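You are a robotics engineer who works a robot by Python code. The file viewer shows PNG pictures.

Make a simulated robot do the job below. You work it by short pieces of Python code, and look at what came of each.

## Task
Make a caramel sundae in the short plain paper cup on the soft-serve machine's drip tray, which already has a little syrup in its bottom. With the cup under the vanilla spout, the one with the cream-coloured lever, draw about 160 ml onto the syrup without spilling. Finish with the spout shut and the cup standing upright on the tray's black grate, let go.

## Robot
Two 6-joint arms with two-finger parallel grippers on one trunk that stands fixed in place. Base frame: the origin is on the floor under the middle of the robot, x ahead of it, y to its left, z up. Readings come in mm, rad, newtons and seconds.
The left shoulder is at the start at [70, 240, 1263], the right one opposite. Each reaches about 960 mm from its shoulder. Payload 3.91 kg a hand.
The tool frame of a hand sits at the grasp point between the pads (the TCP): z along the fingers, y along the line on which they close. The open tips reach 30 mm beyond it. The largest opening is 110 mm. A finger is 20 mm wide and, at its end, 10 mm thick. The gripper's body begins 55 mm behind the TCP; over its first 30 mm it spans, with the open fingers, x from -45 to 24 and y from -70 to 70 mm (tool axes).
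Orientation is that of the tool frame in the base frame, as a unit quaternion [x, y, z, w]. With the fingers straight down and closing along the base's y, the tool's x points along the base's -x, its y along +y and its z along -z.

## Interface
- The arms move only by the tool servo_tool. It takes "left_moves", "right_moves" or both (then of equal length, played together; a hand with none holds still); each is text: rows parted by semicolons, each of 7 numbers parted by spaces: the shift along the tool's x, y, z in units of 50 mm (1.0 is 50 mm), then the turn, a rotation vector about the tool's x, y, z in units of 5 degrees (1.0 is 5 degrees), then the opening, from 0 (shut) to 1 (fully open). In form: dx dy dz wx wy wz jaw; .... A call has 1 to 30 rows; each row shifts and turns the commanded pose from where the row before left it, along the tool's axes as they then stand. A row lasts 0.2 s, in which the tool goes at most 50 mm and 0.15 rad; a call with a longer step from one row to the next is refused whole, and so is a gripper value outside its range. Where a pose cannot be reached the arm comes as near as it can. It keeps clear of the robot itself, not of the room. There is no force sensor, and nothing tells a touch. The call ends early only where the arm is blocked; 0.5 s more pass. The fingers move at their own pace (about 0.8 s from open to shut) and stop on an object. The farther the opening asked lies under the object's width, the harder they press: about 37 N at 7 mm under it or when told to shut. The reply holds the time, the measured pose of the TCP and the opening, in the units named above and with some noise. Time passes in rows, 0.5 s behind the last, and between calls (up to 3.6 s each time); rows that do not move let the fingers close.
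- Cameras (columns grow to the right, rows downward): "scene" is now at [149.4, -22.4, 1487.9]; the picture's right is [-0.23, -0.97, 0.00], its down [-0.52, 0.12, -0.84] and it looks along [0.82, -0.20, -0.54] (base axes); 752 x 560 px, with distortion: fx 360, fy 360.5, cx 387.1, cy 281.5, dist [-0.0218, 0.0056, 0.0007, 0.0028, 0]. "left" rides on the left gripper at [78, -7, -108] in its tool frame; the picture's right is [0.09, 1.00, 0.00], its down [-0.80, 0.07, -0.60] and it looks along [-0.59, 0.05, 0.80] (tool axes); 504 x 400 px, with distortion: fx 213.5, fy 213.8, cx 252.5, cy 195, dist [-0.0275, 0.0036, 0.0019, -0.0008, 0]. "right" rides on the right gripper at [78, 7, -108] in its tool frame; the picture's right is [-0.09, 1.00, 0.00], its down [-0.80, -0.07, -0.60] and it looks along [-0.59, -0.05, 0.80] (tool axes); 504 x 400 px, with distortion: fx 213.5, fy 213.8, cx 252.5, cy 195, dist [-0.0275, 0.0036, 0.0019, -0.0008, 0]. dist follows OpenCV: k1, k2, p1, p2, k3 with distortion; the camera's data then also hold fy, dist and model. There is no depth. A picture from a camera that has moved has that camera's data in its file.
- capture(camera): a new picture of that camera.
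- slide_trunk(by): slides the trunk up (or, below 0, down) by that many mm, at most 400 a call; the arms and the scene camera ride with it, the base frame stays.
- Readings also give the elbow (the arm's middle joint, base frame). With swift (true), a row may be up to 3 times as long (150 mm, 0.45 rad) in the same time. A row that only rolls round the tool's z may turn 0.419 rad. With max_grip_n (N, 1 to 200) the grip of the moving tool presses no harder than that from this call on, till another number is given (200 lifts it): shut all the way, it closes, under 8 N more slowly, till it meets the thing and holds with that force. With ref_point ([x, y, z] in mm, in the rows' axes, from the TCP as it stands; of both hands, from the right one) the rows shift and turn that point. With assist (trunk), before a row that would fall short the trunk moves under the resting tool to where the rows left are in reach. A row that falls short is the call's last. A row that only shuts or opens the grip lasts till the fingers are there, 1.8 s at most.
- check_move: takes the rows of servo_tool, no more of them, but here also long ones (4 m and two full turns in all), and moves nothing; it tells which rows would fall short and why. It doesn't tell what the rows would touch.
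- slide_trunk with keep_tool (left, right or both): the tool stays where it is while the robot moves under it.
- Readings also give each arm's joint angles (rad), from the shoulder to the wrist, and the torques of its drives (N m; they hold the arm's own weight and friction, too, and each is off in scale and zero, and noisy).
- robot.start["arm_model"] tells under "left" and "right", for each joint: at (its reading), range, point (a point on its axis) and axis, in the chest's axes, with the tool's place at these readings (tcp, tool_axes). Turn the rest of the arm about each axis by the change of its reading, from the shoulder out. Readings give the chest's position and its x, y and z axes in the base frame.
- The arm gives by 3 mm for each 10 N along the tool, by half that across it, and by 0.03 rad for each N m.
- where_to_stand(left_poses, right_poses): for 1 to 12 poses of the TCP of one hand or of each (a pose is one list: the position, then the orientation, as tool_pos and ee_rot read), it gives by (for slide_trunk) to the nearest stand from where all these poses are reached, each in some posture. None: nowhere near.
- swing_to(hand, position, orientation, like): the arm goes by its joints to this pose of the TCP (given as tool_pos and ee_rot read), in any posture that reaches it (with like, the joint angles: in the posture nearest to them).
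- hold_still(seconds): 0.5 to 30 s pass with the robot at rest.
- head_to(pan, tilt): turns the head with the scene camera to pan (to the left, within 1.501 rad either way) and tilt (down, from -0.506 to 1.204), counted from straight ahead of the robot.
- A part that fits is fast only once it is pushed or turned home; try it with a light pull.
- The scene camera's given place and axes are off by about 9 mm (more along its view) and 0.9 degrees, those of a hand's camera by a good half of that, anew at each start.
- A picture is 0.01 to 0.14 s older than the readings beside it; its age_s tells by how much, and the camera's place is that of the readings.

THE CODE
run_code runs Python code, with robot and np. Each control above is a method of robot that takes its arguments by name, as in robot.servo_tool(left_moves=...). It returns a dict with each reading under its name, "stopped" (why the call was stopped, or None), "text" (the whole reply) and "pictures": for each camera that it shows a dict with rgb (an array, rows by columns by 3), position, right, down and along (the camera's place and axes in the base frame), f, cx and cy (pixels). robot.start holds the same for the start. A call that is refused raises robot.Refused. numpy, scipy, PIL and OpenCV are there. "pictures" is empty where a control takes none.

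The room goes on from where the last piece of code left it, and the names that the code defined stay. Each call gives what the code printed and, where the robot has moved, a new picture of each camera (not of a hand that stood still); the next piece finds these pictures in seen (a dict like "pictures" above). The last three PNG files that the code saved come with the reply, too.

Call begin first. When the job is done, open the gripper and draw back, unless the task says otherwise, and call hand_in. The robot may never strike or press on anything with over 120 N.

Request:
begin()

```text
The code runs in /workdir/runs/start0.
time: 0.0
left_tool_pos: [439.7, 619.6, 1415.3]
left_ee_rot: [0.0, 1.0, -0.001, -0.001]
left_opening: 110.0
left_joint angles: [-0.007, 2.311, 0.0, 1.335, 2.299, -1.721, -0.175]
left_joint torques: [6.47, 26.36, -0.78, -3.74, -0.11, -0.07, 0.0]
left_elbow: [91.5, 543.2, 1539.4]
right_tool_pos: [312.8, -390.4, 1416.9]
right_ee_rot: [-0.001, 1.0, 0.0, 0.0]
right_opening: 110.2
right_joint angles: [0.389, 2.557, 0.0, 2.014, -0.536, 1.583, -2.902]
right_joint torques: [1.74, 9.75, 1.0, -7.99, 0.15, -0.12, -0.1]
right_elbow: [-40.5, -464.7, 1590.7]
trunk travel left (down, up): [-758.0, 182.0]
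chest position: [1.6, 0.7, 1262.2]
chest axes: [[1.0, -0.0002, -0.0013], [0.0002, 1.0, -0.0006], [0.0013, 0.0006, 1.0]]
head pan, tilt: [-0.234, 0.565]
at 0 s; pictures: scene, right, left
```

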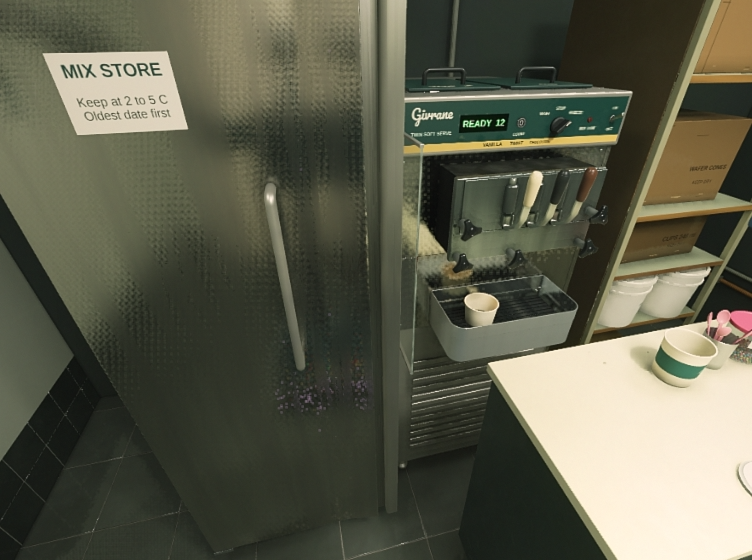

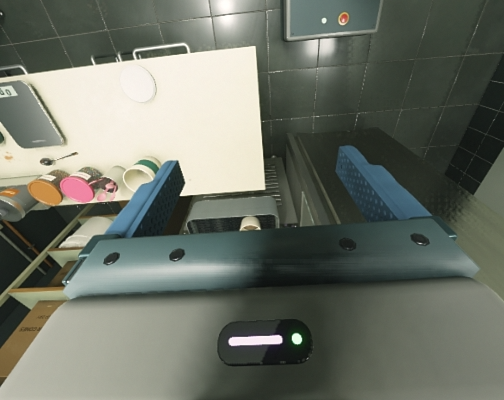

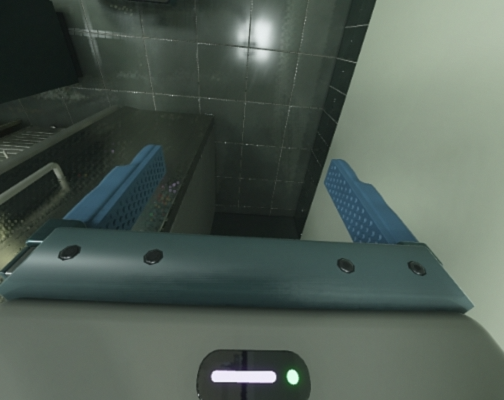

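```python
import cv2, json
from PIL import Image
print(robot.start.keys())
print(robot.start['arm_model'])
p=robot.start['pictures']['scene']
print({k:v for k,v in p.items() if k!='rgb'})
def crop(p,box,s,name):
    im=Image.fromarray(p['rgb']).crop(box)
    im=im.resize((int(im.width*s),int(im.height*s)),Image.BICUBIC); im.save(name)
crop(p,(390,50,660,380),3.5,'a.png')
S0=p
r=robot.head_to(pan=-0.55,tilt=0.5)
print(r['text'])
```

```text
dict_keys(['stopped', 'text', 'time', 'left_tool_pos', 'left_ee_rot', 'left_opening', 'left_joint angles', 'left_joint torques', 'left_elbow', 'right_tool_pos', 'right_ee_rot', 'right_opening', 'right_joint angles', 'right_joint torques', 'right_elbow', 'trunk travel left (down, up)', 'chest position', 'chest axes', 'head pan, tilt', 'pictures', 'arm_model'])
{'left': {'at': [-0.00663, 2.31047, 0.0, 1.33588, 2.29842, -1.72159, -0.17418], 'range': [[-1.15192, 2.96706], [-0.40143, 2.56563], [0.0, 0.0], [0.03491, 2.51327], [-2.86234, 2.86234], [-2.00713, 2.00713], [-3.00197, 3.00197]], 'point': [[68.3, 165.1, 0.9], [68.3, 239.3, 0.9], [68.7, 330.1, 83.9], [89.8, 542.0, 277.3], [197.3, 576.1, 308.0], [435.6, 618.2, 345.1], [435.7, 618.2, 290.1]], 'axis': [[0.0, -1.0, -0.0006], [1.0, 0.0, -0.0053], [0.0, 0.0, 0.0], [-0.0039, 0.6745, -0.7383], [-0.9734, -0.1718, -0.1518], [0.1738, -0.9848, 0.0003], [-0.0016, 0.0, 1.0]], 'slides': [False, False, False, False, False, False, False], 'tcp': [435.9, 618.2, 155.1], 'tool_axes': [[-1.0, -0.0005, -0.0016], [-0.0005, 1.0, 0.0], [0.0016, 0.0, -1.0]]}, 'right': {'at': [0.38973, 2.55673, 0.0, 2.01428, -0.53617, 1.58266, -2.90231], 'range': [[-1.15192, 2.96706], [-0.40143, 2.56563], [0.0, 0.0], [0.03491, 2.51327], [-2.86234, 2.86234], [-2.00713, 2.00713], [-3.00197, 3.00197]], 'point': [[68.3, -166.5, 0.7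], [68.3, -240.7, 0.6], [29.2, -308.7, 95.4], [-43.5, -467.3, 324.2], [70.6, -450.0, 342.9], [308.4, -392.0, 346.3], [308.5, -392.0, 291.3]], 'axis': [[0.0, -1.0, -0.0006], [-0.9245, 0.0002, -0.3811], [0.0, 0.0, 0.0], [-0.2104, 0.8335, 0.5109], [0.9714, 0.2369, 0.0136], [-0.2369, 0.9715, 0.0001], [0.0017, 0.0006, -1.0]], 'slides': [False, False, False, False, False, False, False], 'tcp': [308.7, -391.9, 156.3], 'tool_axes': [[-1.0, 0.0001, -0.0017], [0.0001, 1.0, 0.0006], [0.0017, 0.0006, -1.0]]}}
{'position': array([ 149.4,  -22.4, 1487.9]), 'right': array([-2.318e-01, -9.728e-01,  9.000e-04]), 'down': array([-0.5228,  0.1238, -0.8434]), 'along': array([ 0.8204, -0.196 , -0.5372]), 'f': 360.0, 'cx': 387.1, 'cy': 281.5, 'fy': 360.5, 'dist': array([-0.0218,  0.0056,  0.0007,  0.0028,  0.    ]), 'model': 'radial', 'age_s': 0.035}
time: 1.2
left_tool_pos: [440.0, 620.0, 1415.4]
left_ee_rot: [0.0, 1.0, -0.001, -0.001]
left_opening: 110.0
left_joint angles: [-0.009, 2.311, 0.0, 1.333, 2.3, -1.723, -0.176]
left_joint torques: [6.36, 26.89, -0.57, -3.98, -0.11, -0.01, -0.07]
left_elbow: [91.5, 543.2, 1539.4]
right_tool_pos: [313.1, -390.2, 1417.1]
right_ee_rot: [-0.001, 1.0, -0.001, 0.0]
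right_opening: 110.2
right_joint angles: [0.389, 2.559, 0.0, 2.012, -0.536, 1.583, -2.902]
right_joint torques: [2.05, 9.12, 0.78, -8.09, 0.16, -0.11, -0.07]
right_elbow: [-40.5, -464.7, 1590.7]
trunk travel left (down, up): [-758.0, 182.0]
chest position: [1.6, 0.8, 1262.2]
chest axes: [[1.0, 0.0, -0.0014], [0.0, 1.0, -0.0006], [0.0014, 0.0006, 1.0]]
head pan, tilt: [-0.548, 0.501]
at 1 s; pictures: scene, a.png
```

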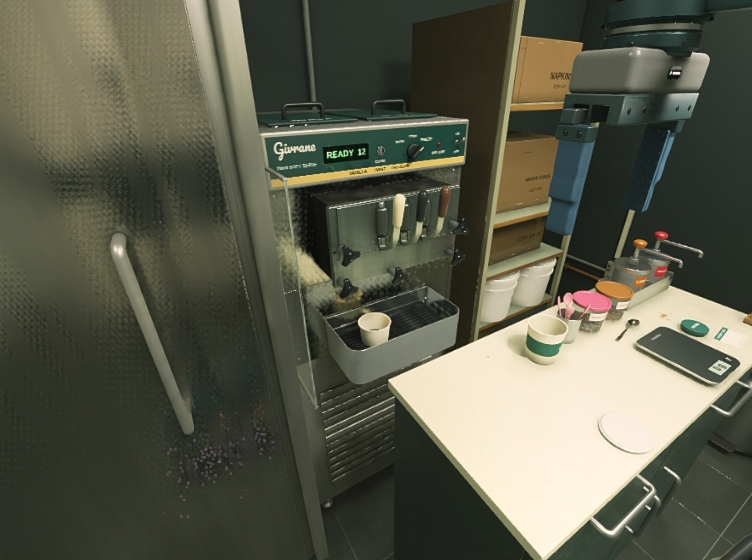

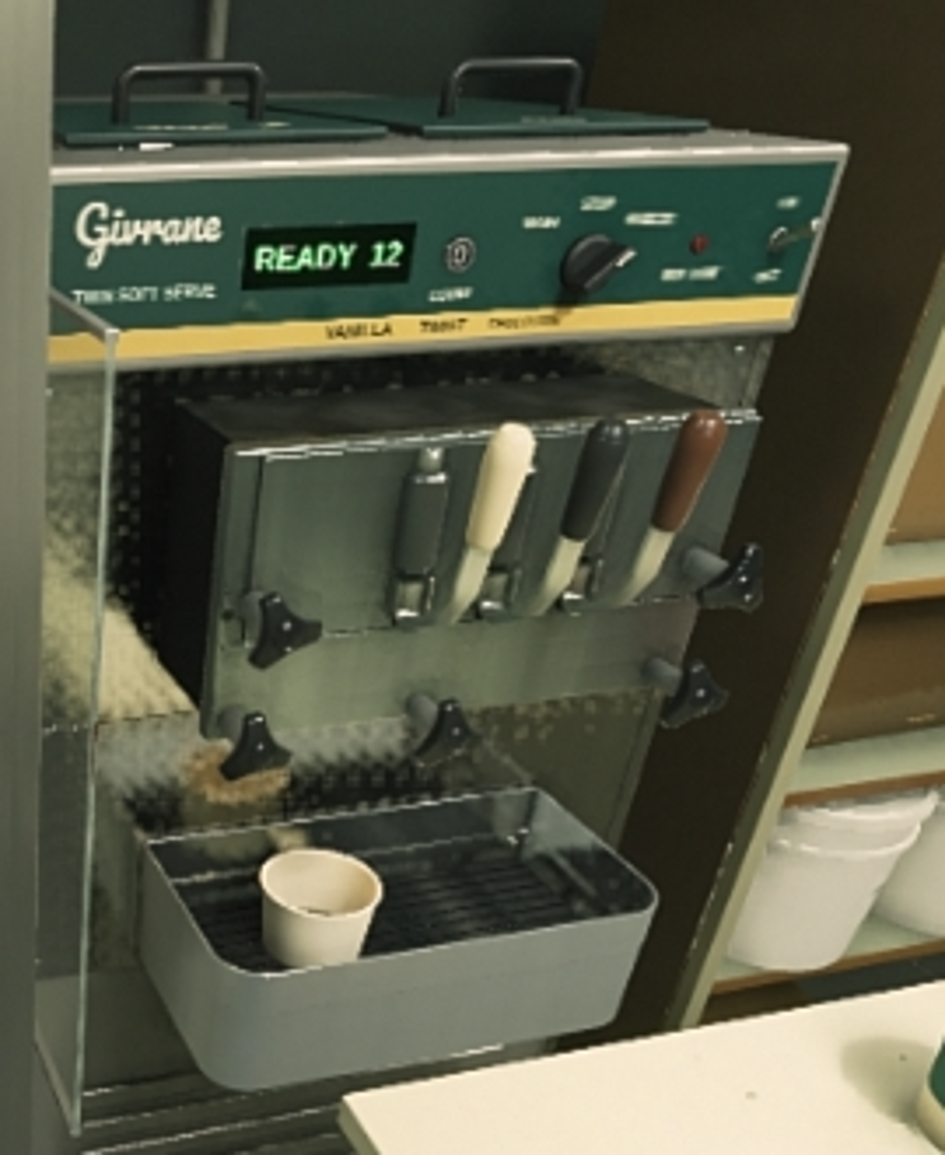

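```python
from scipy.spatial.transform import Rotation as Rot
np.set_printoptions(precision=3,suppress=True,linewidth=150)
def Kmat(p): return np.array([[p['f'],0,p['cx']],[0,p.get('fy',p['f']),p['cy']],[0,0,1.]])
def Rc(p): return np.stack([p['right'],p['down'],p['along']],1)
def ray(p,uv):
    n=cv2.undistortPoints(np.array([[uv]],float),Kmat(p),np.array(p['dist'],float))[0,0]
    d=Rc(p)@np.array([n[0],n[1],1]); return np.array(p['position'],float),d/np.linalg.norm(d)
def proj(p,X):
    X=np.atleast_2d(np.array(X,float)); c=(X-p['position'])@Rc(p)
    return cv2.projectPoints(c,np.zeros(3),np.zeros(3),Kmat(p),np.array(p['dist'],float))[0][:,0]
def tri(*obs):
    A=np.zeros((3,3));b=np.zeros(3);rs=[]
    for p,uv in obs:
        o,d=ray(p,uv);M=np.eye(3)-np.outer(d,d);A+=M;b+=M@o;rs.append((o,d))
    X=np.linalg.solve(A,b)
    return X,[round(float(np.linalg.norm(np.cross(X-o,d))),1) for o,d in rs]
def atz(p,uv,z):
    o,d=ray(p,uv);return o+d*(z-o[2])/d[2]
def cropg(p,box,s,name,step=20,gamma=1.0):
    a=p['rgb']
    if gamma!=1: a=(255*(a/255.)**gamma).astype(np.uint8)
    im=Image.fromarray(a).crop(box)
    im=np.array(im.resize((int(im.width*s),int(im.height*s)),Image.BICUBIC))
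    for u in range((box[0]//step+1)*step,box[2],step):
        x=int((u-box[0]+.5)*s);cv2.line(im,(x,0),(x,8),(255,0,0),1);cv2.putText(im,str(u),(x-12,20),0,.4,(255,60,60),1)
    for v in range((box[1]//step+1)*step,box[3],step):
        y=int((v-box[1]+.5)*s);cv2.line(im,(0,y),(8,y),(255,0,0),1);cv2.putText(im,str(v),(10,y+4),0,.4,(255,60,60),1)
    Image.fromarray(im).save(name)
S1=seen['scene']
print(S1['position'])
r=robot.slide_trunk(by=-250)
r=robot.head_to(pan=-0.5,tilt=0.25)
S2=robot.capture(camera='scene')['pictures']['scene']
print(r['text'],S2['position'])
cropg(S1,(250,90,490,420),3.5,'a.png',gamma=.8)
```

```text
[ 139.2  -52.3 1494.5]
time: 6.1
left_tool_pos: [438.5, 619.6, 1165.8]
left_ee_rot: [0.0, 1.0, -0.001, -0.001]
left_opening: 110.0
left_joint angles: [-0.009, 2.307, 0.0, 1.339, 2.297, -1.719, -0.173]
left_joint torques: [6.78, 25.86, -0.57, -3.55, -0.14, -0.08, -0.06]
left_elbow: [92.6, 544.1, 1291.3]
right_tool_pos: [312.1, -390.9, 1167.8]
right_ee_rot: [-0.001, 1.0, -0.001, 0.0]
right_opening: 110.2
right_joint angles: [0.389, 2.553, 0.0, 2.019, -0.539, 1.58, -2.899]
right_joint torques: [2.05, 9.3, 0.59, -7.84, 0.13, -0.13, -0.09]
right_elbow: [-41.4, -465.4, 1340.3]
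trunk travel left (down, up): [-508.0, 432.0]
chest position: [1.9, -0.4, 1013.9]
chest axes: [[1.0, 0.0, -0.0013], [0.0, 1.0, -0.0006], [0.0013, 0.0006, 1.0]]
head pan, tilt: [-0.501, 0.248] [ 144.5  -50.1 1273.3]
at 6 s; pictures: scene, right, left, a.png
```

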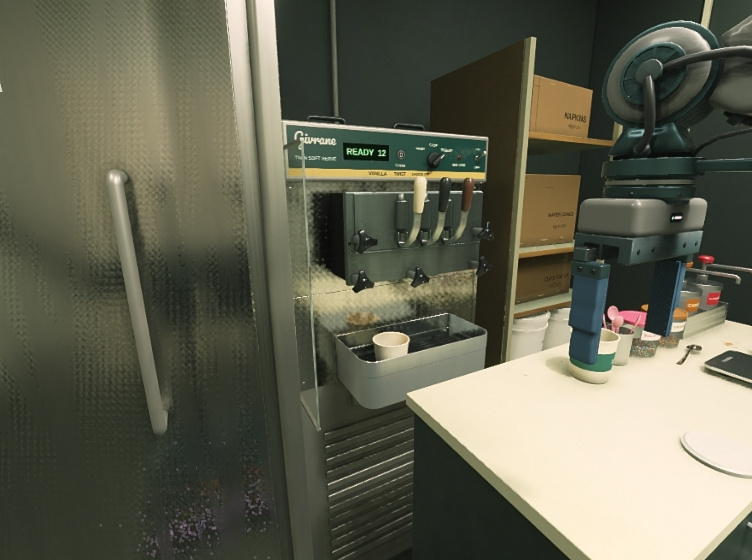

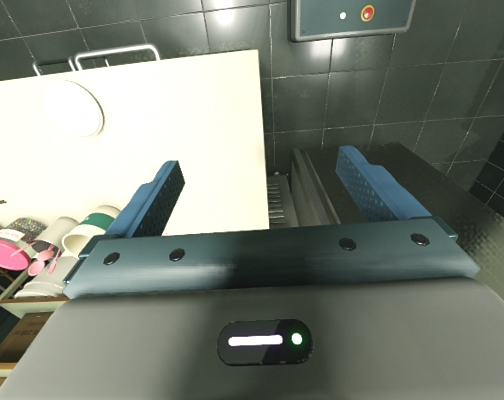

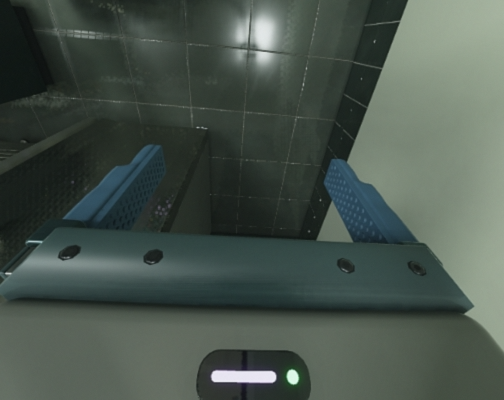

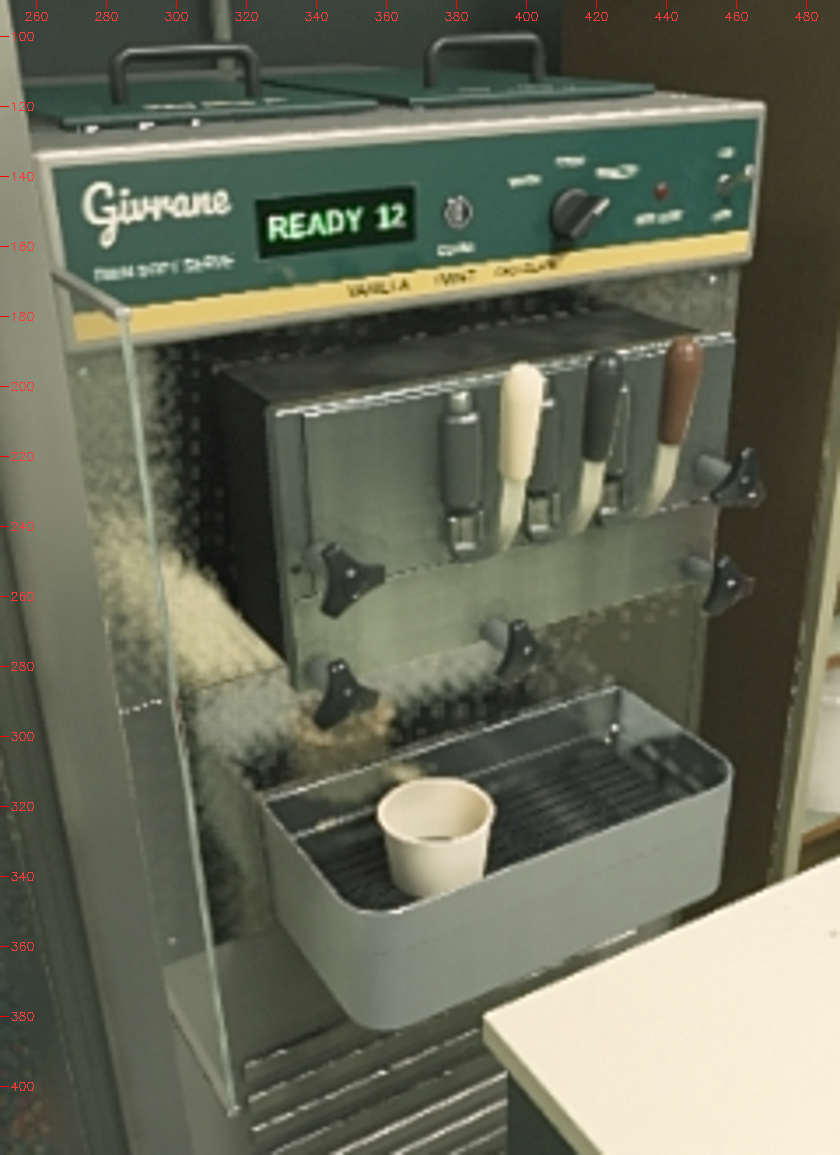

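```python
cropg(S2,(270,110,510,440),3.5,'a.png',gamma=.8)
```

```text
at 6 s; pictures: a.png
```

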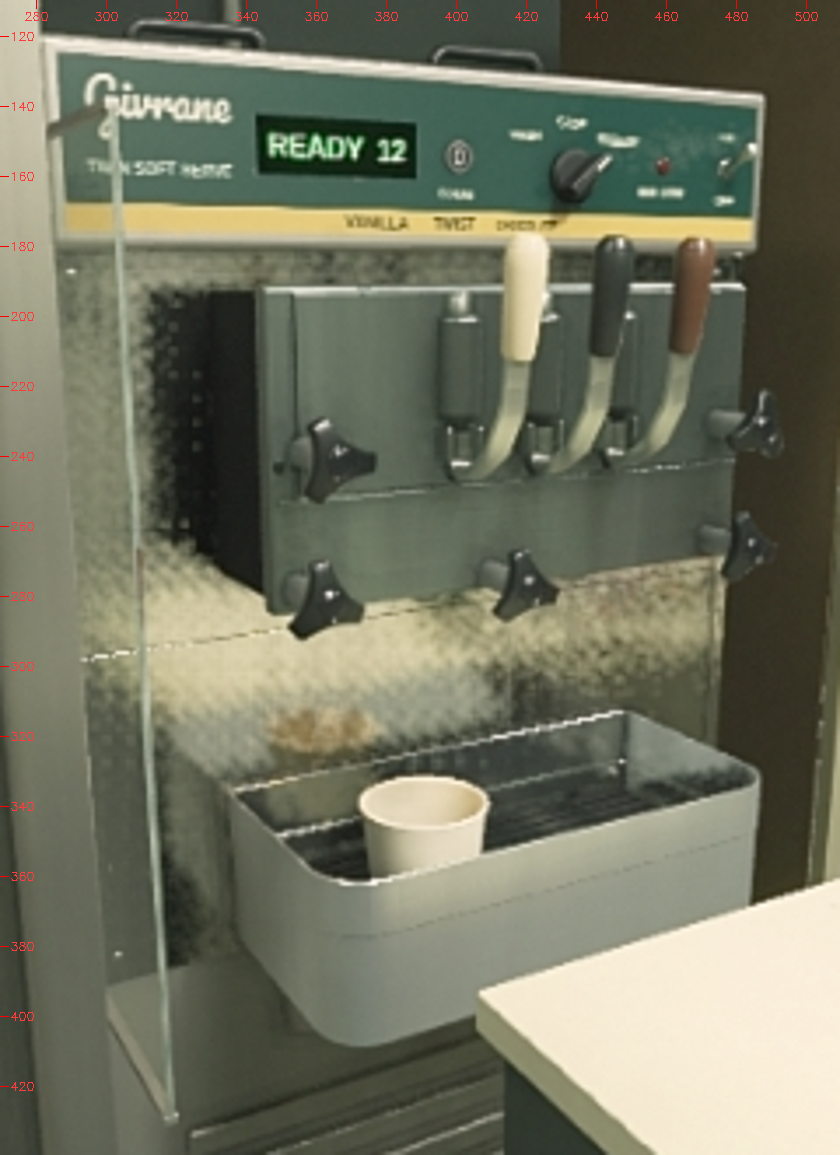

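```python
def px1(x,y): return (250+x/3.5-.5,90+y/3.5-.5)
def px2(x,y): return (270+x/3.5-.5,110+y/3.5-.5)
pts={'cream top':((523,366),(527,236)),'cream grip bottom':((515,477),(518,359)),'black top':((605,354),(614,239)),'brown top':((683,340),(694,240)),
'cup rim c':((436,809),(424,802)),'cup rim L':((377,813),(358,803)),'cup rim R':((495,806),(490,801)),
'counter corner':((485,1017),(478,992)),'tray back L':((262,797),(230,790)),'tray back R':((620,688),(627,711)),
'guard top':((125,315),(110,110)),'guard bot':((233,1110),(172,1118)),
'door TL':((275,408),(263,289)),'door TR':((735,337),(744,285)),'door BL':((297,683),(272,612)),
'knob BL':((343,697),(328,597)),'knob BM':((521,650),(526,585)),'knob BR':((729,583),(750,542)),'knob TL':((350,574),(338,460)),'knob TR':((747,478),(766,423)),
'piston top':((461,397),(459,297)),'pivot':((466,545),(462,466)),'panel TR':((765,103),(765,95)),'tray front L':((365,911),(350,883)),'count':((458,211),(459,156))}
for k,(a,b) in pts.items(): print(k,*tri((S1,px1(*a)),(S2,px2(*b))))
print('fridge handle top',*tri((S1,(118,238)),(S2,(116,176))))
print('fridge handle bot',*tri((S1,(187,430)),(S2,(160,430))))
print('green cup',*tri((S1,(547,325)),(S2,(594,337))))
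```

```text
cream top [ 749.418 -453.762 1297.871] [0.0, 0.0]
cream grip bottom [ 748.195 -448.697 1231.038] [0.1, 0.1]
black top [ 748.337 -512.552 1297.199] [0.3, 0.3]
brown top [ 749.315 -573.282 1297.665] [0.1, 0.1]
cup rim c [ 857.349 -450.191  921.643] [0.2, 0.2]
cup rim L [ 874.553 -407.088  923.205] [0.5, 0.5]
cup rim R [ 837.01  -492.042  921.501] [0.1, 0.1]
counter corner [ 663.017 -375.551  899.362] [0.2, 0.2]
tray back L [ 947.925 -340.59   919.005] [0.5, 0.5]
tray back R [ 930.1   -684.828  927.283] [0.2, 0.2]
guard top [ 763.204 -227.424 1352.002] [0.8, 0.8]
guard bot [ 751.319 -226.895  814.706] [0.4, 0.4]
door TL [ 837.216 -332.396 1269.297] [0.5, 0.5]
door TR [ 818.637 -680.287 1271.354] [0.4, 0.4]
door BL [ 841.522 -334.57  1076.627] [0.5, 0.5]
knob BL [ 765.535 -335.647 1102.705] [1.2, 1.2]
knob BM [ 780.099 -477.933 1090.296] [1.2, 1.2]
knob BR [ 771.937 -655.754 1101.753] [0.3, 0.3]
knob TL [ 782.73  -351.977 1176.164] [0.3, 0.3]
knob TR [ 773.661 -664.395 1181.787] [0.4, 0.4]
piston top [ 812.543 -448.431 1264.358] [0.4, 0.4]
pivot [ 813.388 -452.29  1162.101] [0.3, 0.3]
panel TR [ 926.495 -789.022 1414.436] [0.6, 0.6]
tray front L [ 773.297 -348.405  921.84 ] [3.3, 3.3]
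count [ 925.259 -513.725 1356.793] [0.1, 0.1]
fridge handle top [ 780.338   34.767 1293.918] [0.9, 0.9]
fridge handle bot [742.503  33.802 908.15 ] [2.0, 2.0]
green cup [ 551.831 -767.071  975.593] [0.6, 0.6]
at 6 s; pictures: none, as the robot has not moved
```

```python
last={'r':r}
def state():
    return last['r']
def pose(h='right'):
    r=last['r'];return np.array(r[h+'_tool_pos'],float),Rot.from_quat(r[h+'_ee_rot'])
def rows_between(p0,R0,p1,R1,jaw,step=25,rstep=0.1,n=None):
    rv=(R0.inv()*R1).as_rotvec()
    if n is None: n=max(1,int(np.ceil(max(np.linalg.norm(p1-p0)/step,np.linalg.norm(rv)/rstep))))
    rows=[];R=R0
    for i in range(n):
        d=R.inv().apply((p1-p0)/n)/50; w=np.degrees(rv/n)/5
        rows.append(list(d)+list(w)+[jaw]);R=R*Rot.from_rotvec(rv/n)
    return rows
def txt(rows): return '; '.join(' '.join('%.5f'%v for v in r) for r in rows)
jawc={'right':1.0,'left':1.0}
def show(r,h='right'):
    R=Rot.from_quat(r[h+'_ee_rot']).as_matrix()
    print('t',r['time'],'stop',r['stopped'],'pos',r[h+'_tool_pos'],'x',R[:,0],'z',R[:,2],'open',r[h+'_opening'],'\n  q',r[h+'_joint angles'],'elbow',r[h+'_elbow'],'tau',r[h+'_joint torques'],'chest',r['chest position'][2])
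def servo(rows,h='right',**kw):
    for i in range(0,len(rows),30):
        r=robot.servo_tool(**{h+'_moves':txt(rows[i:i+30])},**kw);last['r']=r
        if r['stopped']: print('STOPPED',r['text']);break
    jawc[h]=rows[-1][6]
    return r
def path_rows(wps,h='right',jaw=None,step=25,rstep=0.1):
    p,R=pose(h);rows=[]
    if jaw is None: jaw=jawc[h]
    for p1,R1 in wps:
        p1=np.array(p1,float);R1=R if R1 is None else R1
        rows+=rows_between(p,R,p1,R1,jaw,step,rstep);p,R=p1,R1
    return rows
def go(p1,R1=None,h='right',jaw=None,step=25,rstep=0.1,**kw):
    r=servo(path_rows([(p1,R1)],h,jaw,step,rstep),h,**kw);show(r,h);return r
def chk(wps,h='right'):
    rows=path_rows(wps,h,step=60,rstep=0.3)
    print(robot.check_move(**{h+'_moves':txt(rows)})['text'])
def RZX(z,x):
    z=np.array(z,float);z/=np.linalg.norm(z);x=np.array(x,float);x=x-z*(x@z);x/=np.linalg.norm(x)
    return Rot.from_matrix(np.stack([x,np.cross(z,x),z],1))
def Rf(pitch=0,yaw=0,roll=0):
    # pitch down deg, yaw left deg, roll 0 = camera on top
    return Rot.from_euler('z',yaw,degrees=True)*Rot.from_euler('y',pitch,degrees=True)*RZX([1,0,0],[0,0,1])*Rot.from_euler('z',roll,degrees=True)
def cap(c): return robot.capture(camera=c)['pictures'][c]
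r=robot.head_to(pan=-1.15,tilt=0.45);last['r']=r
show(r)
for roll in (0,180,90,-90):
  for P in ([600,-450,1100],[750,-451,1265],[850,-450,960]):
    print(roll,P,robot.where_to_stand(right_poses=[list(P)+list(Rf(0,0,roll).as_quat())])['text'])
```

```text
t 7.5 stop None pos [312.2, -390.9, 1167.7] x [-1.    -0.002  0.   ] z [ 0.    -0.002 -1.   ] open 110.2 
  q [0.389, 2.553, 0.0, 2.019, -0.539, 1.58, -2.899] elbow [-41.4, -465.4, 1340.3] tau [1.8, 9.5, 0.75, -7.99, 0.15, -0.12, -0.1] chest 1013.9
0 [600, -450, 1100] by: 0.0
0 [750, -451, 1265] by: 0.0
0 [850, -450, 960] by: 0.0
180 [600, -450, 1100] by: 0.0
180 [750, -451, 1265] by: 0.0
180 [850, -450, 960] by: 0.0
90 [600, -450, 1100] by: 0.0
90 [750, -451, 1265] by: 0.0
90 [850, -450, 960] by: 0.0
-90 [600, -450, 1100] by: 0.0
-90 [750, -451, 1265] by: 0.0
-90 [850, -450, 960] by: 0.0
at 7 s; pictures: scene
```

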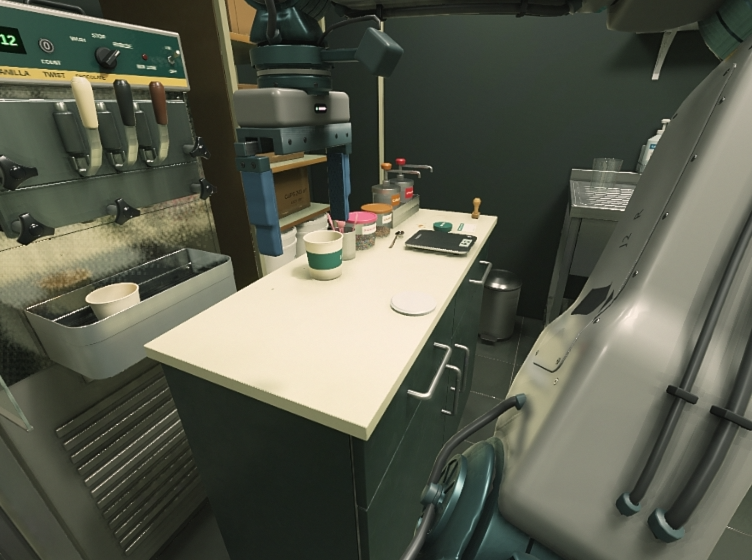

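```python
for roll in (0,180,90,-90):
    print('ROLL',roll)
    chk([([500,-450,1130],Rf(0,0,roll))])
```

```text
ROLL 0
right hand would fall short: row 1, 2, 3, 4, 5, 6, 7, 8, 9, 10, 11 (row 1: joint 2 at its end (1 is at the shoulder); short by 17.0 mm and 0.262 rad; the last pose is in reach with the trunk moved by -100.0 mm; with assist the robot looks for a place from which the rows are in reach)
ROLL 180
right hand would fall short: row 4, 5, 6 (row 4: the arm can't take that pose from this posture; short by 3.0 mm and 0.017 rad; the last pose is in reach with the trunk moved by -100.0 mm; with assist the robot looks for a place from which the rows are in reach)
ROLL 90
right hand would fall short: row 1, 2, 3, 4, 5, 6, 7 (row 1: joint 2 at its end (1 is at the shoulder); short by 24.0 mm and 0.262 rad; the last pose is in reach with the trunk moved by -100.0 mm; with assist the robot looks for a place from which the rows are in reach)
ROLL -90
right hand would fall short: row 4, 5, 6, 7 (row 4: the arm can't take that pose from this posture; short by 16.0 mm and 0.175 rad; the last pose is in reach with the trunk moved by -100.0 mm; with assist the robot looks for a place from which the rows are in reach)
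at 7 s; pictures: scene
```

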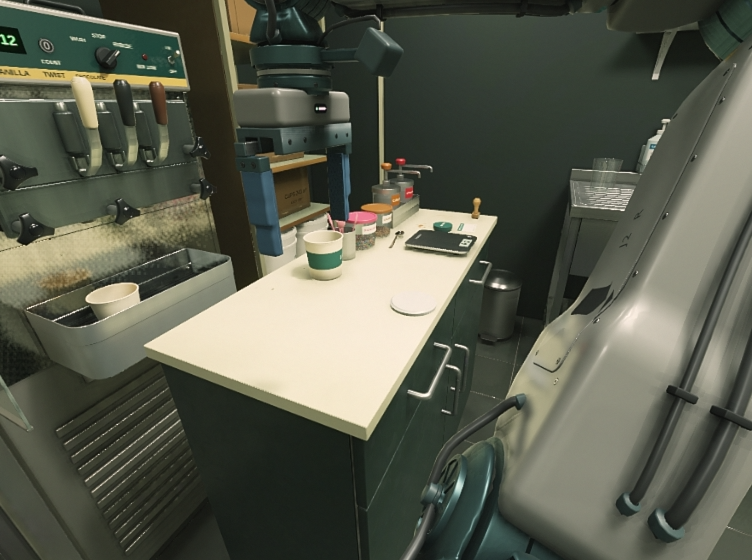

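```python
from scipy.optimize import least_squares
AM=robot.start['arm_model']
def fk(q,h='right',chest=None):
    m=AM[h];R=np.eye(3);t=np.zeros(3);pts=[]
    for i in range(7):
        a=np.array(m['axis'][i],float);p=np.array(m['point'][i],float)
        pts.append(R@p+t)
        if np.linalg.norm(a)<.5: continue
        Ri=Rot.from_rotvec(a/np.linalg.norm(a)*(q[i]-m['at'][i])).as_matrix()
        t=R@(p-Ri@p)+t;R=R@Ri
    c=np.array(last['r']['chest position'],float) if chest is None else np.array([1.8,0,chest])
    Ca=np.array(last['r']['chest axes']).T
    return Ca@(R@np.array(m['tcp'])+t)+c,Ca@R@np.array(m['tool_axes']).T,np.array(pts)@Ca.T+c
print(fk(r['right_joint angles'])[:2])
idx=[0,1,3,4,5,6]
def ik1(P,Rt,q0,h='right',chest=None):
    rg=np.array(AM[h]['range'])[idx]
    def f(x):
        q=np.zeros(7);q[idx]=x;p,R,_=fk(q,h,chest)
        return np.r_[(p-P)/200,(Rot.from_matrix(R)*Rt.inv()).as_rotvec()]
    s=least_squares(f,np.clip(np.array(q0)[idx],rg[:,0]+1e-4,rg[:,1]-1e-4),bounds=(rg[:,0],rg[:,1]),max_nfev=60)
    q=np.zeros(7);q[idx]=s.x;return q,np.linalg.norm(s.fun)
def ikall(P,Rt,h='right',chest=None,n=16):
    rg=np.array(AM[h]['range']);out=[];rs=np.random.RandomState(0)
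    for i in range(n):
        q,e=ik1(np.array(P,float),Rt,rs.uniform(rg[:,0],rg[:,1]),h,chest)
        if e<2e-3 and all(np.abs(q-o).max()>.05 for o in out): out.append(q)
    return out
for chest in (1014,1260):
  for P,Rt,nm in (([560,-450,1130],Rf(0),'look'),([750,-451,1265],Rf(0),'lever'),([857,-450,900],Rf(35),'cup')):
    for q in ikall(P,Rt,chest=chest): print(chest,nm,q,'elbow',fk(q,chest=chest)[2][3].round(),'wrist',fk(q,chest=chest)[2][5].round())
```

```text
(array([ 310.9  , -392.117, 1167.879]), array([[-1.   , -0.   , -0.001],
       [-0.   ,  1.   ,  0.   ],
       [ 0.001,  0.   , -1.   ]]))
1014 look [ 0.442  1.456  0.     2.212 -2.509  0.803  0.973] elbow [ 108. -648.  981.] wrist [ 370. -450. 1130.]
1014 look [ 0.442  1.457  0.     2.212  0.633 -0.802 -2.168] elbow [ 108. -648.  981.] wrist [ 370. -450. 1130.]
1014 look [ 0.292  1.686  0.     2.212  0.482 -0.665 -1.841] elbow [  76. -648. 1066.] wrist [ 370. -450. 1130.]
1014 lever [ 1.285  0.485  0.     1.511 -2.648  1.232 -0.029] elbow [ 424. -432.  932.] wrist [ 560. -451. 1265.]
1014 cup [ 0.987  0.376  0.     1.168 -2.74   1.224 -0.154] elbow [ 399. -391.  821.] wrist [ 701. -450. 1009.]
1014 cup [ 0.987  0.376  0.     1.168  0.402 -1.224  2.988] elbow [ 399. -391.  821.] wrist [ 701. -450. 1009.]
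1260 look [-0.258  1.337  0.     2.197  2.696  0.613  1.701] elbow [  65. -640. 1164.] wrist [ 370. -450. 1130.]
1260 look [-0.258  1.337  0.     2.198 -0.445 -0.613 -1.44 ] elbow [  65. -640. 1164.] wrist [ 370. -450. 1130.]
1260 lever [ 0.696  0.595  0.     1.723 -2.631  0.825  0.116] elbow [ 303. -471. 1013.] wrist [ 560. -451. 1265.]
1260 cup [ 0.751  0.328  0.     0.9   -2.656  0.741 -0.301] elbow [ 350. -373.  991.] wrist [ 701. -450. 1009.]
1260 cup [ 0.751  0.328  0.     0.901  0.486 -0.741  2.84 ] elbow [ 350. -373.  991.] wrist [ 701. -450. 1009.]
at 7 s; pictures: none, as the robot has not moved
```

```python
r=robot.slide_trunk(by=270);last['r']=r;show(r)
r=robot.head_to(pan=-0.55,tilt=0.5);last['r']=r
for P,Rt,nm in (([560,-450,1300],Rf(0),'a'),([600,-450,1200],Rf(10),'b'),([680,-450,1100],Rf(10),'c'),([700,-450,1020],Rf(15),'d'),([720,-420,1020],Rf(15,-20,90),'e'),([720,-420,1020],Rf(15,10,-90),'f'),([720,-450,1030],Rf(25,0,180),'g')):
    for q in ikall(P,Rt): print(nm,q,'elbow',fk(q)[2][3].round(),'wrist',fk(q)[2][5].round())
```

```text
t 11.3 stop None pos [312.7, -390.4, 1437.3] x [-1.    -0.002  0.   ] z [ 0.    -0.002 -1.   ] open 110.2 
  q [0.387, 2.562, 0.0, 2.011, -0.532, 1.585, -2.906] elbow [-40.6, -465.4, 1605.2] tau [1.58, 10.01, 1.11, -8.27, 0.21, -0.04, -0.14] chest 1280.3
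b [ 0.147  1.133  0.     2.147 -2.715  0.764  0.795] elbow [ 115. -613. 1112.] wrist [ 413. -450. 1233.]
b [-0.425  2.009  0.     2.147  2.793  0.715  2.289] elbow [ 159. -613. 1431.] wrist [ 413. -450. 1233.]
b [ 0.147  1.134  0.     2.148  0.427 -0.764 -2.346] elbow [ 115. -613. 1112.] wrist [ 413. -450. 1233.]
b [-0.425  2.009  0.     2.148 -0.349 -0.715 -0.853] elbow [ 159. -613. 1431.] wrist [ 413. -450. 1233.]
c [ 0.261  0.692  0.     1.858 -2.699  0.68   0.291] elbow [ 170. -503.  981.] wrist [ 493. -450. 1133.]
c [ 0.261  0.692  0.     1.858  0.442 -0.68  -2.85 ] elbow [ 170. -503.  981.] wrist [ 493. -450. 1133.]
d [ 0.254  0.582  0.     1.71  -2.668  0.636  0.128] elbow [ 175. -467.  954.] wrist [ 516. -450. 1069.]
e [ 0.343  0.312  0.     1.715 -0.198 -0.836 -1.088] elbow [ 219. -367.  920.] wrist [ 548. -357. 1069.]
f [ 0.317  0.545  0.     1.636 -2.362  0.649 -1.785] elbow [ 198. -454.  954.] wrist [ 539. -452. 1069.]
f [ 0.316  0.546  0.     1.637  0.78  -0.649  1.357] elbow [ 198. -454.  954.] wrist [ 539. -452. 1069.]
g [ 0.382  0.556  0.     1.665  0.514 -0.899  0.063] elbow [ 218. -457.  965.] wrist [ 548. -450. 1110.]
at 13 s; pictures: scene, right, left
```

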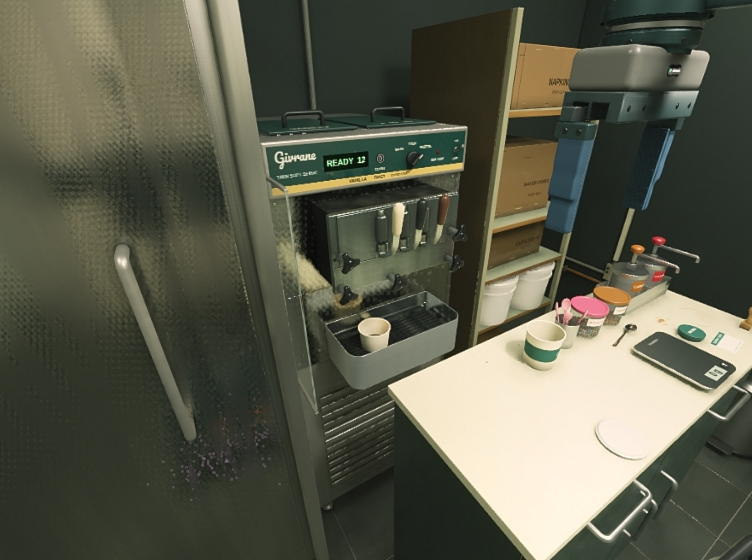

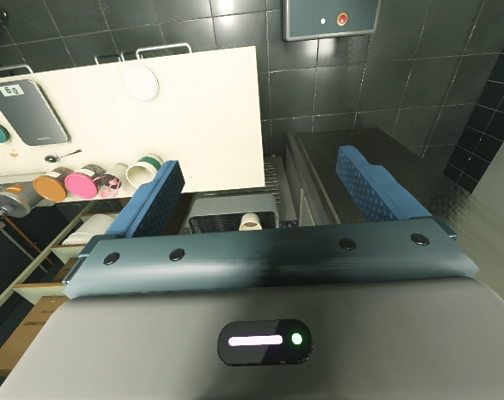

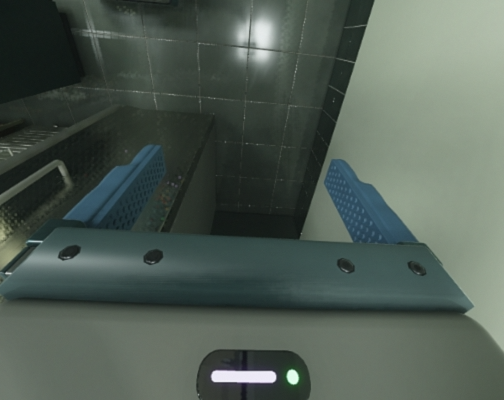

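```python
S3=seen['scene']
for uv in ((389,385),(536,557),(751,368),(600,305)): print(atz(S3,uv,900))
q0=np.array(last['r']['right_joint angles'])
for Pt,Rt in (([590,-450,1230],Rf(10)),):
  for q1 in ikall(Pt,Rt):
    print(q1)
    for s in np.linspace(0,1,9):
        p,R,pts=fk(q0+(q1-q0)*s);print('  ',p.round(),R[:,2].round(2),pts[3].round(),pts[5].round())
```

```text
[ 663.142 -379.402  900.   ]
[ 252.268 -380.912  900.   ]
[  241.698 -1174.77    900.   ]
[  607.963 -1133.019   900.   ]
[ 0.157  1.248  0.     2.181 -2.684  0.773  0.891]
   [ 311. -392. 1438.] [-0. -0. -1.] [ -41. -466. 1606.] [ 311. -392. 1628.]
   [ 353. -438. 1401.] [ 0.13 -0.08 -0.99] [ -18. -519. 1571.] [ 329. -423. 1589.]
   [ 399. -472. 1365.] [ 0.27 -0.13 -0.95] [   7. -565. 1526.] [ 347. -447. 1546.]
   [ 444. -494. 1330.] [ 0.43 -0.16 -0.89] [  31. -601. 1474.] [ 363. -464. 1499.]
   [ 488. -503. 1299.] [ 0.58 -0.15 -0.8 ] [  53. -629. 1416.] [ 377. -475. 1451.]
   [ 526. -501. 1273.] [ 0.73 -0.12 -0.68] [  72. -645. 1353.] [ 388. -478. 1402.]
   [ 557. -490. 1253.] [ 0.85 -0.08 -0.53] [  89. -651. 1287.] [ 396. -475. 1353.]
   [ 578. -473. 1239.] [ 0.93 -0.04 -0.36] [ 101. -646. 1221.] [ 401. -465. 1307.]
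   [ 590. -450. 1230.] [ 0.98  0.   -0.17] [ 110. -630. 1155.] [ 403. -450. 1263.]
[ 0.157  1.248  0.     2.181  0.458 -0.773 -2.25 ]
   [ 311. -392. 1438.] [-0. -0. -1.] [ -41. -466. 1606.] [ 311. -392. 1628.]
   [ 366. -359. 1414.] [ 0.19  0.34 -0.92] [ -18. -519. 1571.] [ 329. -423. 1589.]
   [ 415. -330. 1412.] [ 0.36  0.62 -0.7 ] [   7. -564. 1526.] [ 347. -447. 1546.]
   [ 459. -319. 1423.] [ 0.5   0.76 -0.4 ] [  31. -601. 1474.] [ 363. -464. 1499.]
   [ 500. -332. 1431.] [ 0.65  0.75 -0.11] [  53. -629. 1416.] [ 377. -475. 1451.]
   [ 538. -363. 1421.] [0.79 0.6  0.1 ] [  72. -645. 1353.] [ 388. -478. 1402.]
   [ 569. -403. 1383.] [0.91 0.38 0.16] [  89. -651. 1288.] [ 396. -475. 1353.]
   [ 588. -436. 1317.] [0.99 0.15 0.05] [ 101. -646. 1221.] [ 401. -465. 1307.]
   [ 590. -450. 1230.] [ 0.98  0.   -0.17] [ 110. -630. 1156.] [ 403. -450. 1263.]
[-0.265  1.894  0.     2.181 -0.143 -0.644 -1.132]
   [ 311. -392. 1438.] [-0. -0. -1.] [ -41. -466. 1606.] [ 311. -392. 1628.]
   [ 370. -370. 1404.] [ 0.15  0.19 -0.97] [  -9. -494. 1595.] [ 341. -406. 1588.]
   [ 424. -349. 1378.] [ 0.3   0.37 -0.88] [  22. -520. 1579.] [ 367. -419. 1545.]
   [ 472. -335. 1358.] [ 0.45  0.5  -0.74] [  50. -544. 1558.] [ 387. -429. 1500.]
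   [ 514. -332. 1342.] [ 0.59  0.55 -0.58] [  74. -566. 1532.] [ 401. -437. 1453.]
   [ 550. -342. 1324.] [ 0.74  0.53 -0.42] [  94. -586. 1503.] [ 410. -443. 1404.]
   [ 577. -368. 1301.] [ 0.86  0.42 -0.29] [ 109. -603. 1471.] [ 413. -447. 1356.]
   [ 591. -405. 1270.] [ 0.95  0.24 -0.2 ] [ 119. -618. 1437.] [ 411. -450. 1309.]
   [ 590. -450. 1230.] [ 0.98  0.   -0.17] [ 123. -630. 1401.] [ 403. -450. 1263.]
at 13 s; pictures: none, as the robot has not moved
```

```python
r=robot.swing_to(hand='right',position=[590,-450,1230],orientation=list(Rf(10).as_quat()),like=[0.157,1.248,0,2.181,-2.684,0.773,0.891]);last['r']=r;show(r)
H1=cap('right')
cropg(H1,(100,0,400,240),3.5,'a.png',gamma=.8)
```

```text
t 16.4 stop None pos [591.8, -449.6, 1228.9] x [ 0.173 -0.004  0.985] z [ 0.985  0.002 -0.173] open 110.2 
  q [-0.251, 1.874, 0.0, 2.182, -0.127, -0.635, -1.159] elbow [119.1, -631.3, 1394.3] tau [10.01, 16.16, 0.65, -2.48, -0.37, -0.49, -0.08] chest 1279.1
at 16 s; pictures: scene, right, a.png
```

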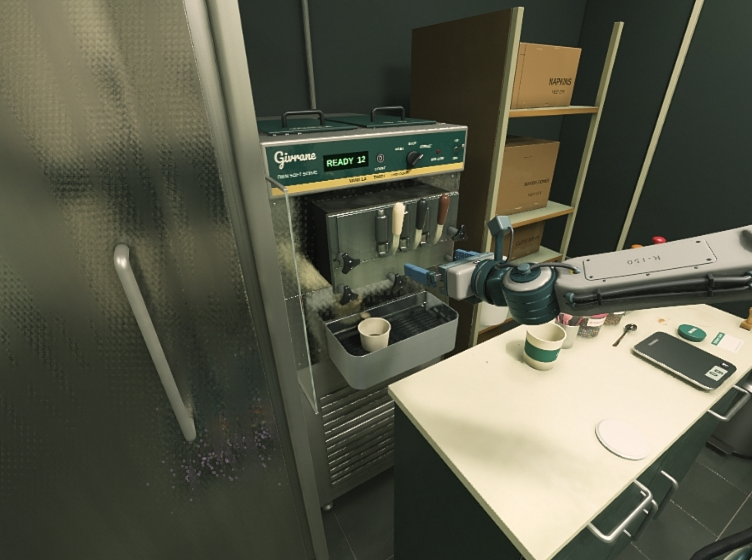

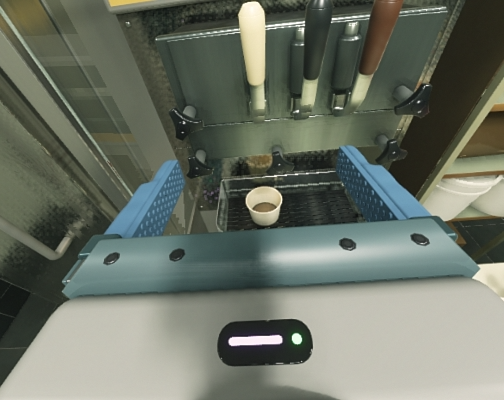

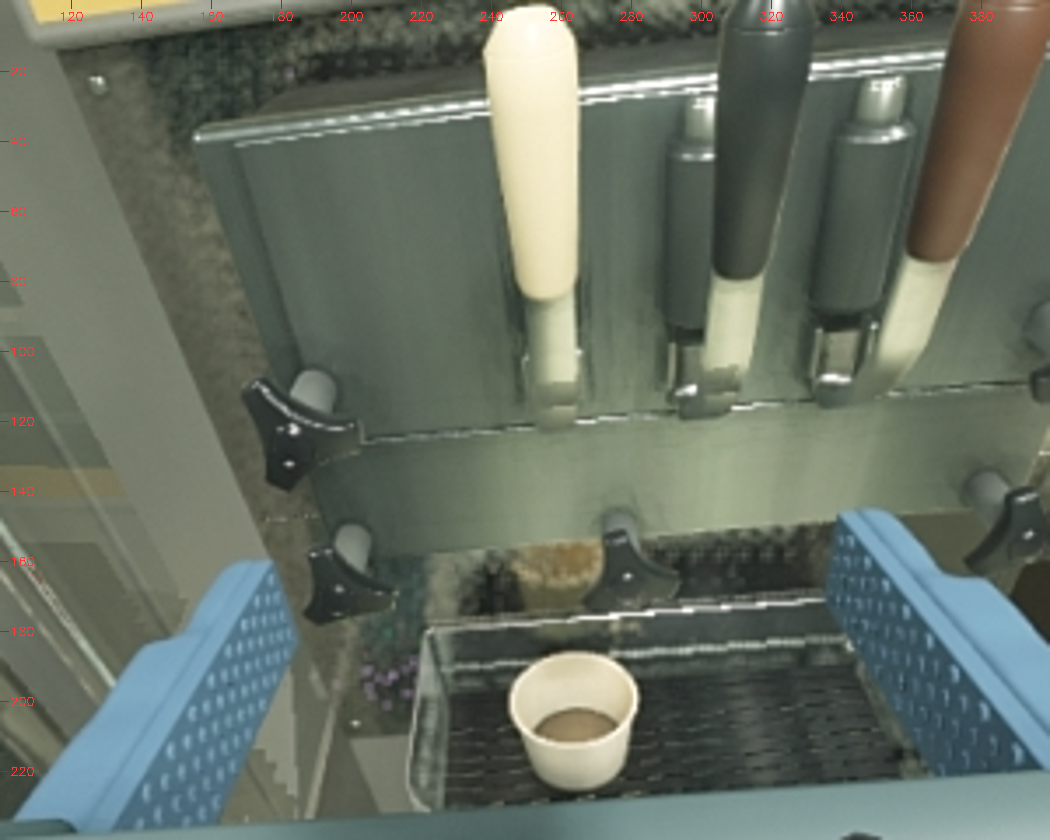

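```python
print(r['text'])
chk([([750,-451,1265],Rf(0))])
chk([([650,-451,1100],Rf(10)),([720,-451,1020],Rf(15))])
chk([([650,-451,1100],Rf(10)),([760,-451,1000],Rf(35)),([857,-451,910],Rf(35))])
chk([([650,-451,1100],Rf(10,0,90)),([720,-420,1020],Rf(15,-20,90))])
chk([([650,-451,1100],Rf(10,0,-90)),([720,-420,1020],Rf(15,10,-90))])
```

```text
time: 16.4
left_tool_pos: [438.8, 619.2, 1434.1]
left_ee_rot: [0.0, 1.0, -0.001, -0.001]
left_opening: 110.0
left_joint angles: [-0.005, 2.313, 0.0, 1.332, 2.3, -1.726, -0.178]
left_joint torques: [7.21, 26.63, -0.48, -3.43, -0.06, 0.02, -0.04]
left_elbow: [91.9, 540.6, 1560.0]
right_tool_pos: [591.8, -449.6, 1228.9]
right_ee_rot: [0.766, -0.001, 0.643, -0.002]
right_opening: 110.2
right_joint angles: [-0.251, 1.874, 0.0, 2.182, -0.127, -0.635, -1.159]
right_joint torques: [10.01, 16.16, 0.65, -2.48, -0.37, -0.49, -0.08]
right_elbow: [119.1, -631.3, 1394.3]
trunk travel left (down, up): [-778.0, 162.0]
chest position: [3.4, 0.3, 1279.1]
chest axes: [[1.0, 0.0, -0.0019], [0.0, 1.0, -0.0001], [0.0019, 0.0001, 1.0]]
head pan, tilt: [-0.55, 0.501]
every row is in reach
right hand would fall short: row 5 (row 5: joint 1, 2 at its end (1 is at the shoulder); short by 13.0 mm and 0.017 rad; another posture of the arm reaches the last pose; with assist the robot looks for a place from which the rows are in reach)
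right hand would fall short: row 5, 6, 7, 8, 9 (row 5: joint 2 at its end (1 is at the shoulder); short by 10.0 mm and 0.035 rad; another posture of the arm reaches the last pose; with assist the robot looks for a place from which the rows are in reach)
right hand would fall short: row 7, 8 (row 7: joint 2 at its end (1 is at the shoulder); short by 12.0 mm and 0.035 rad; another posture of the arm reaches the last pose; with assist the robot looks for a place from which the rows are in reach)
right hand would fall short: row 8 (row 8: joint 1, 2 at its end (1 is at the shoulder); short by 14.0 mm and 0.017 rad; another posture of the arm reaches the last pose; with assist the robot looks for a place from which the rows are in reach)
at 16 s; pictures: scene
```

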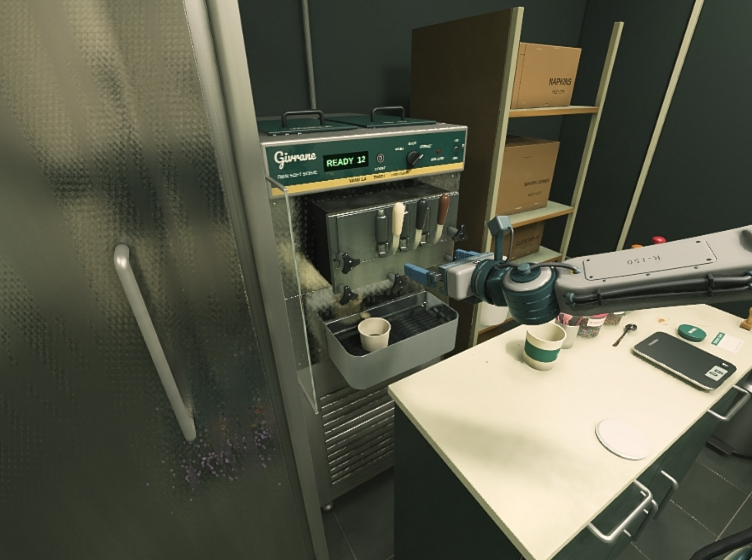

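```python
r=robot.slide_trunk(by=-130);last['r']=r;show(r)
H2=cap('right')
r=robot.slide_trunk(by=-200,keep_tool='right');last['r']=r;show(r)
r=robot.head_to(pan=-0.5,tilt=0.1);last['r']=r
S4=cap('scene');print(S4['position'])
cropg(H2,(100,0,400,240),3.5,'a.png',gamma=.8)
```

```text
t 18.6 stop None pos [592.5, -450.2, 1098.2] x [ 0.173 -0.003  0.985] z [ 0.985  0.    -0.173] open 110.2 
  q [-0.26, 1.878, 0.0, 2.18, -0.141, -0.639, -1.145] elbow [121.9, -630.1, 1266.5] tau [10.14, 16.36, 0.7, -1.7, -0.52, -0.63, -0.05] chest 1153.0
t 22.3 stop None pos [590.8, -450.3, 1098.8] x [ 0.173 -0.003  0.985] z [ 0.985  0.003 -0.173] open 110.2 
  q [0.087, 2.185, 0.0, 2.063, 0.572, -0.396, -1.471] elbow [69.0, -575.5, 1191.4] tau [7.8, 14.45, 0.64, -5.87, -0.29, -0.29, -0.06] chest 954.8
[ 144.2  -49.8 1229.3]
at 24 s; pictures: scene, right, left, a.png
```

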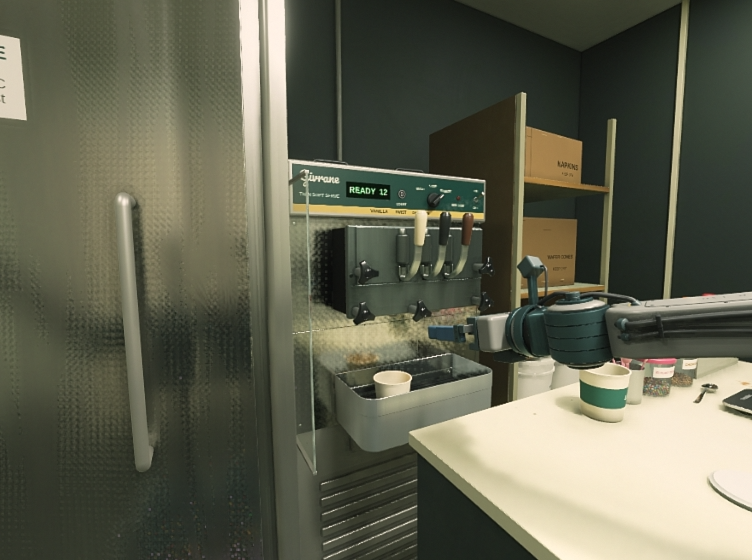

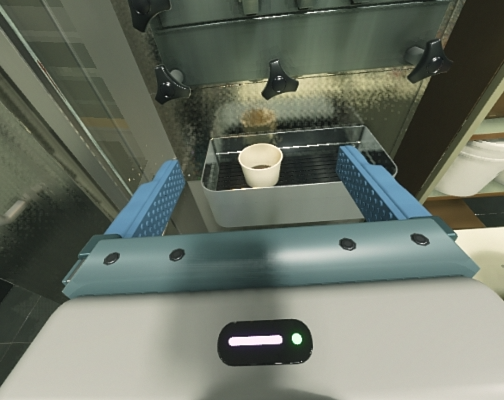

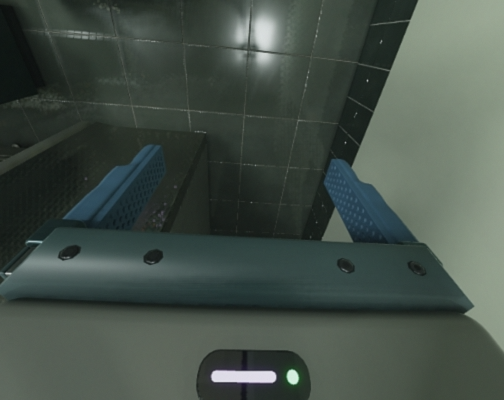

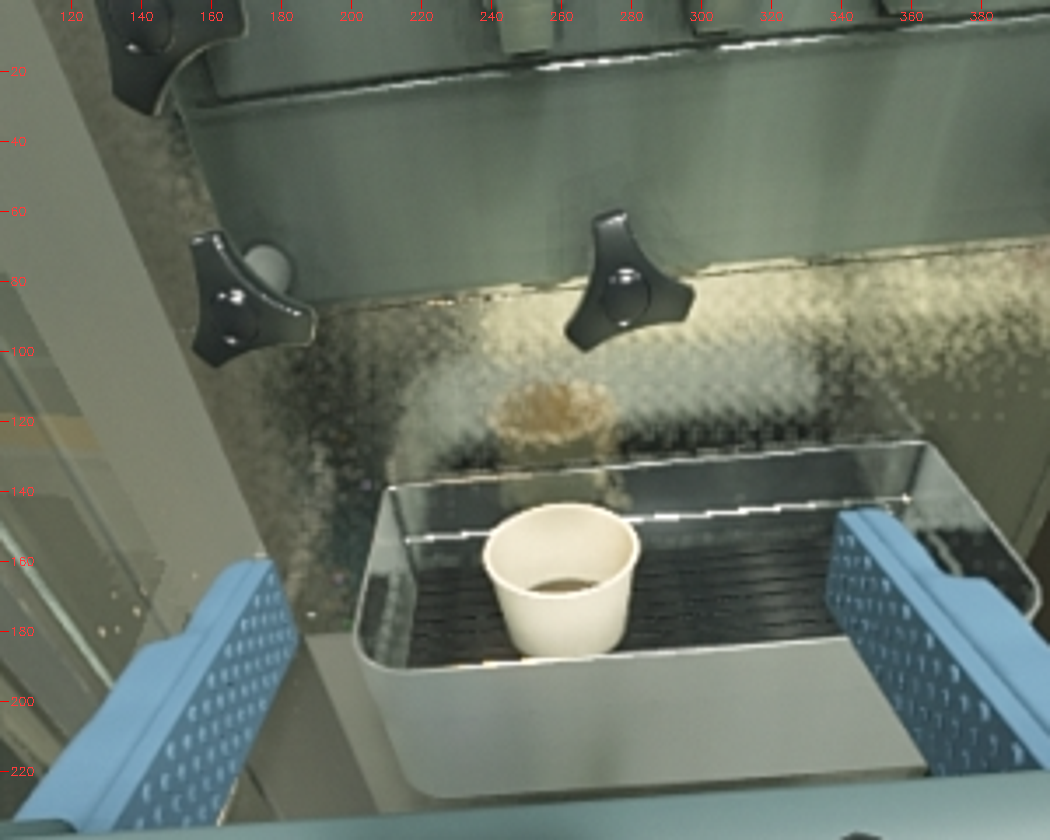

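```python
w=[([600,-450,1100],Rf(12,0,90)),([620,-450,1090],Rf(15,0,180)),([700,-450,1020],Rf(20,0,180))]
chk(w)
```

```text
every row is in reach
at 24 s; pictures: scene
```

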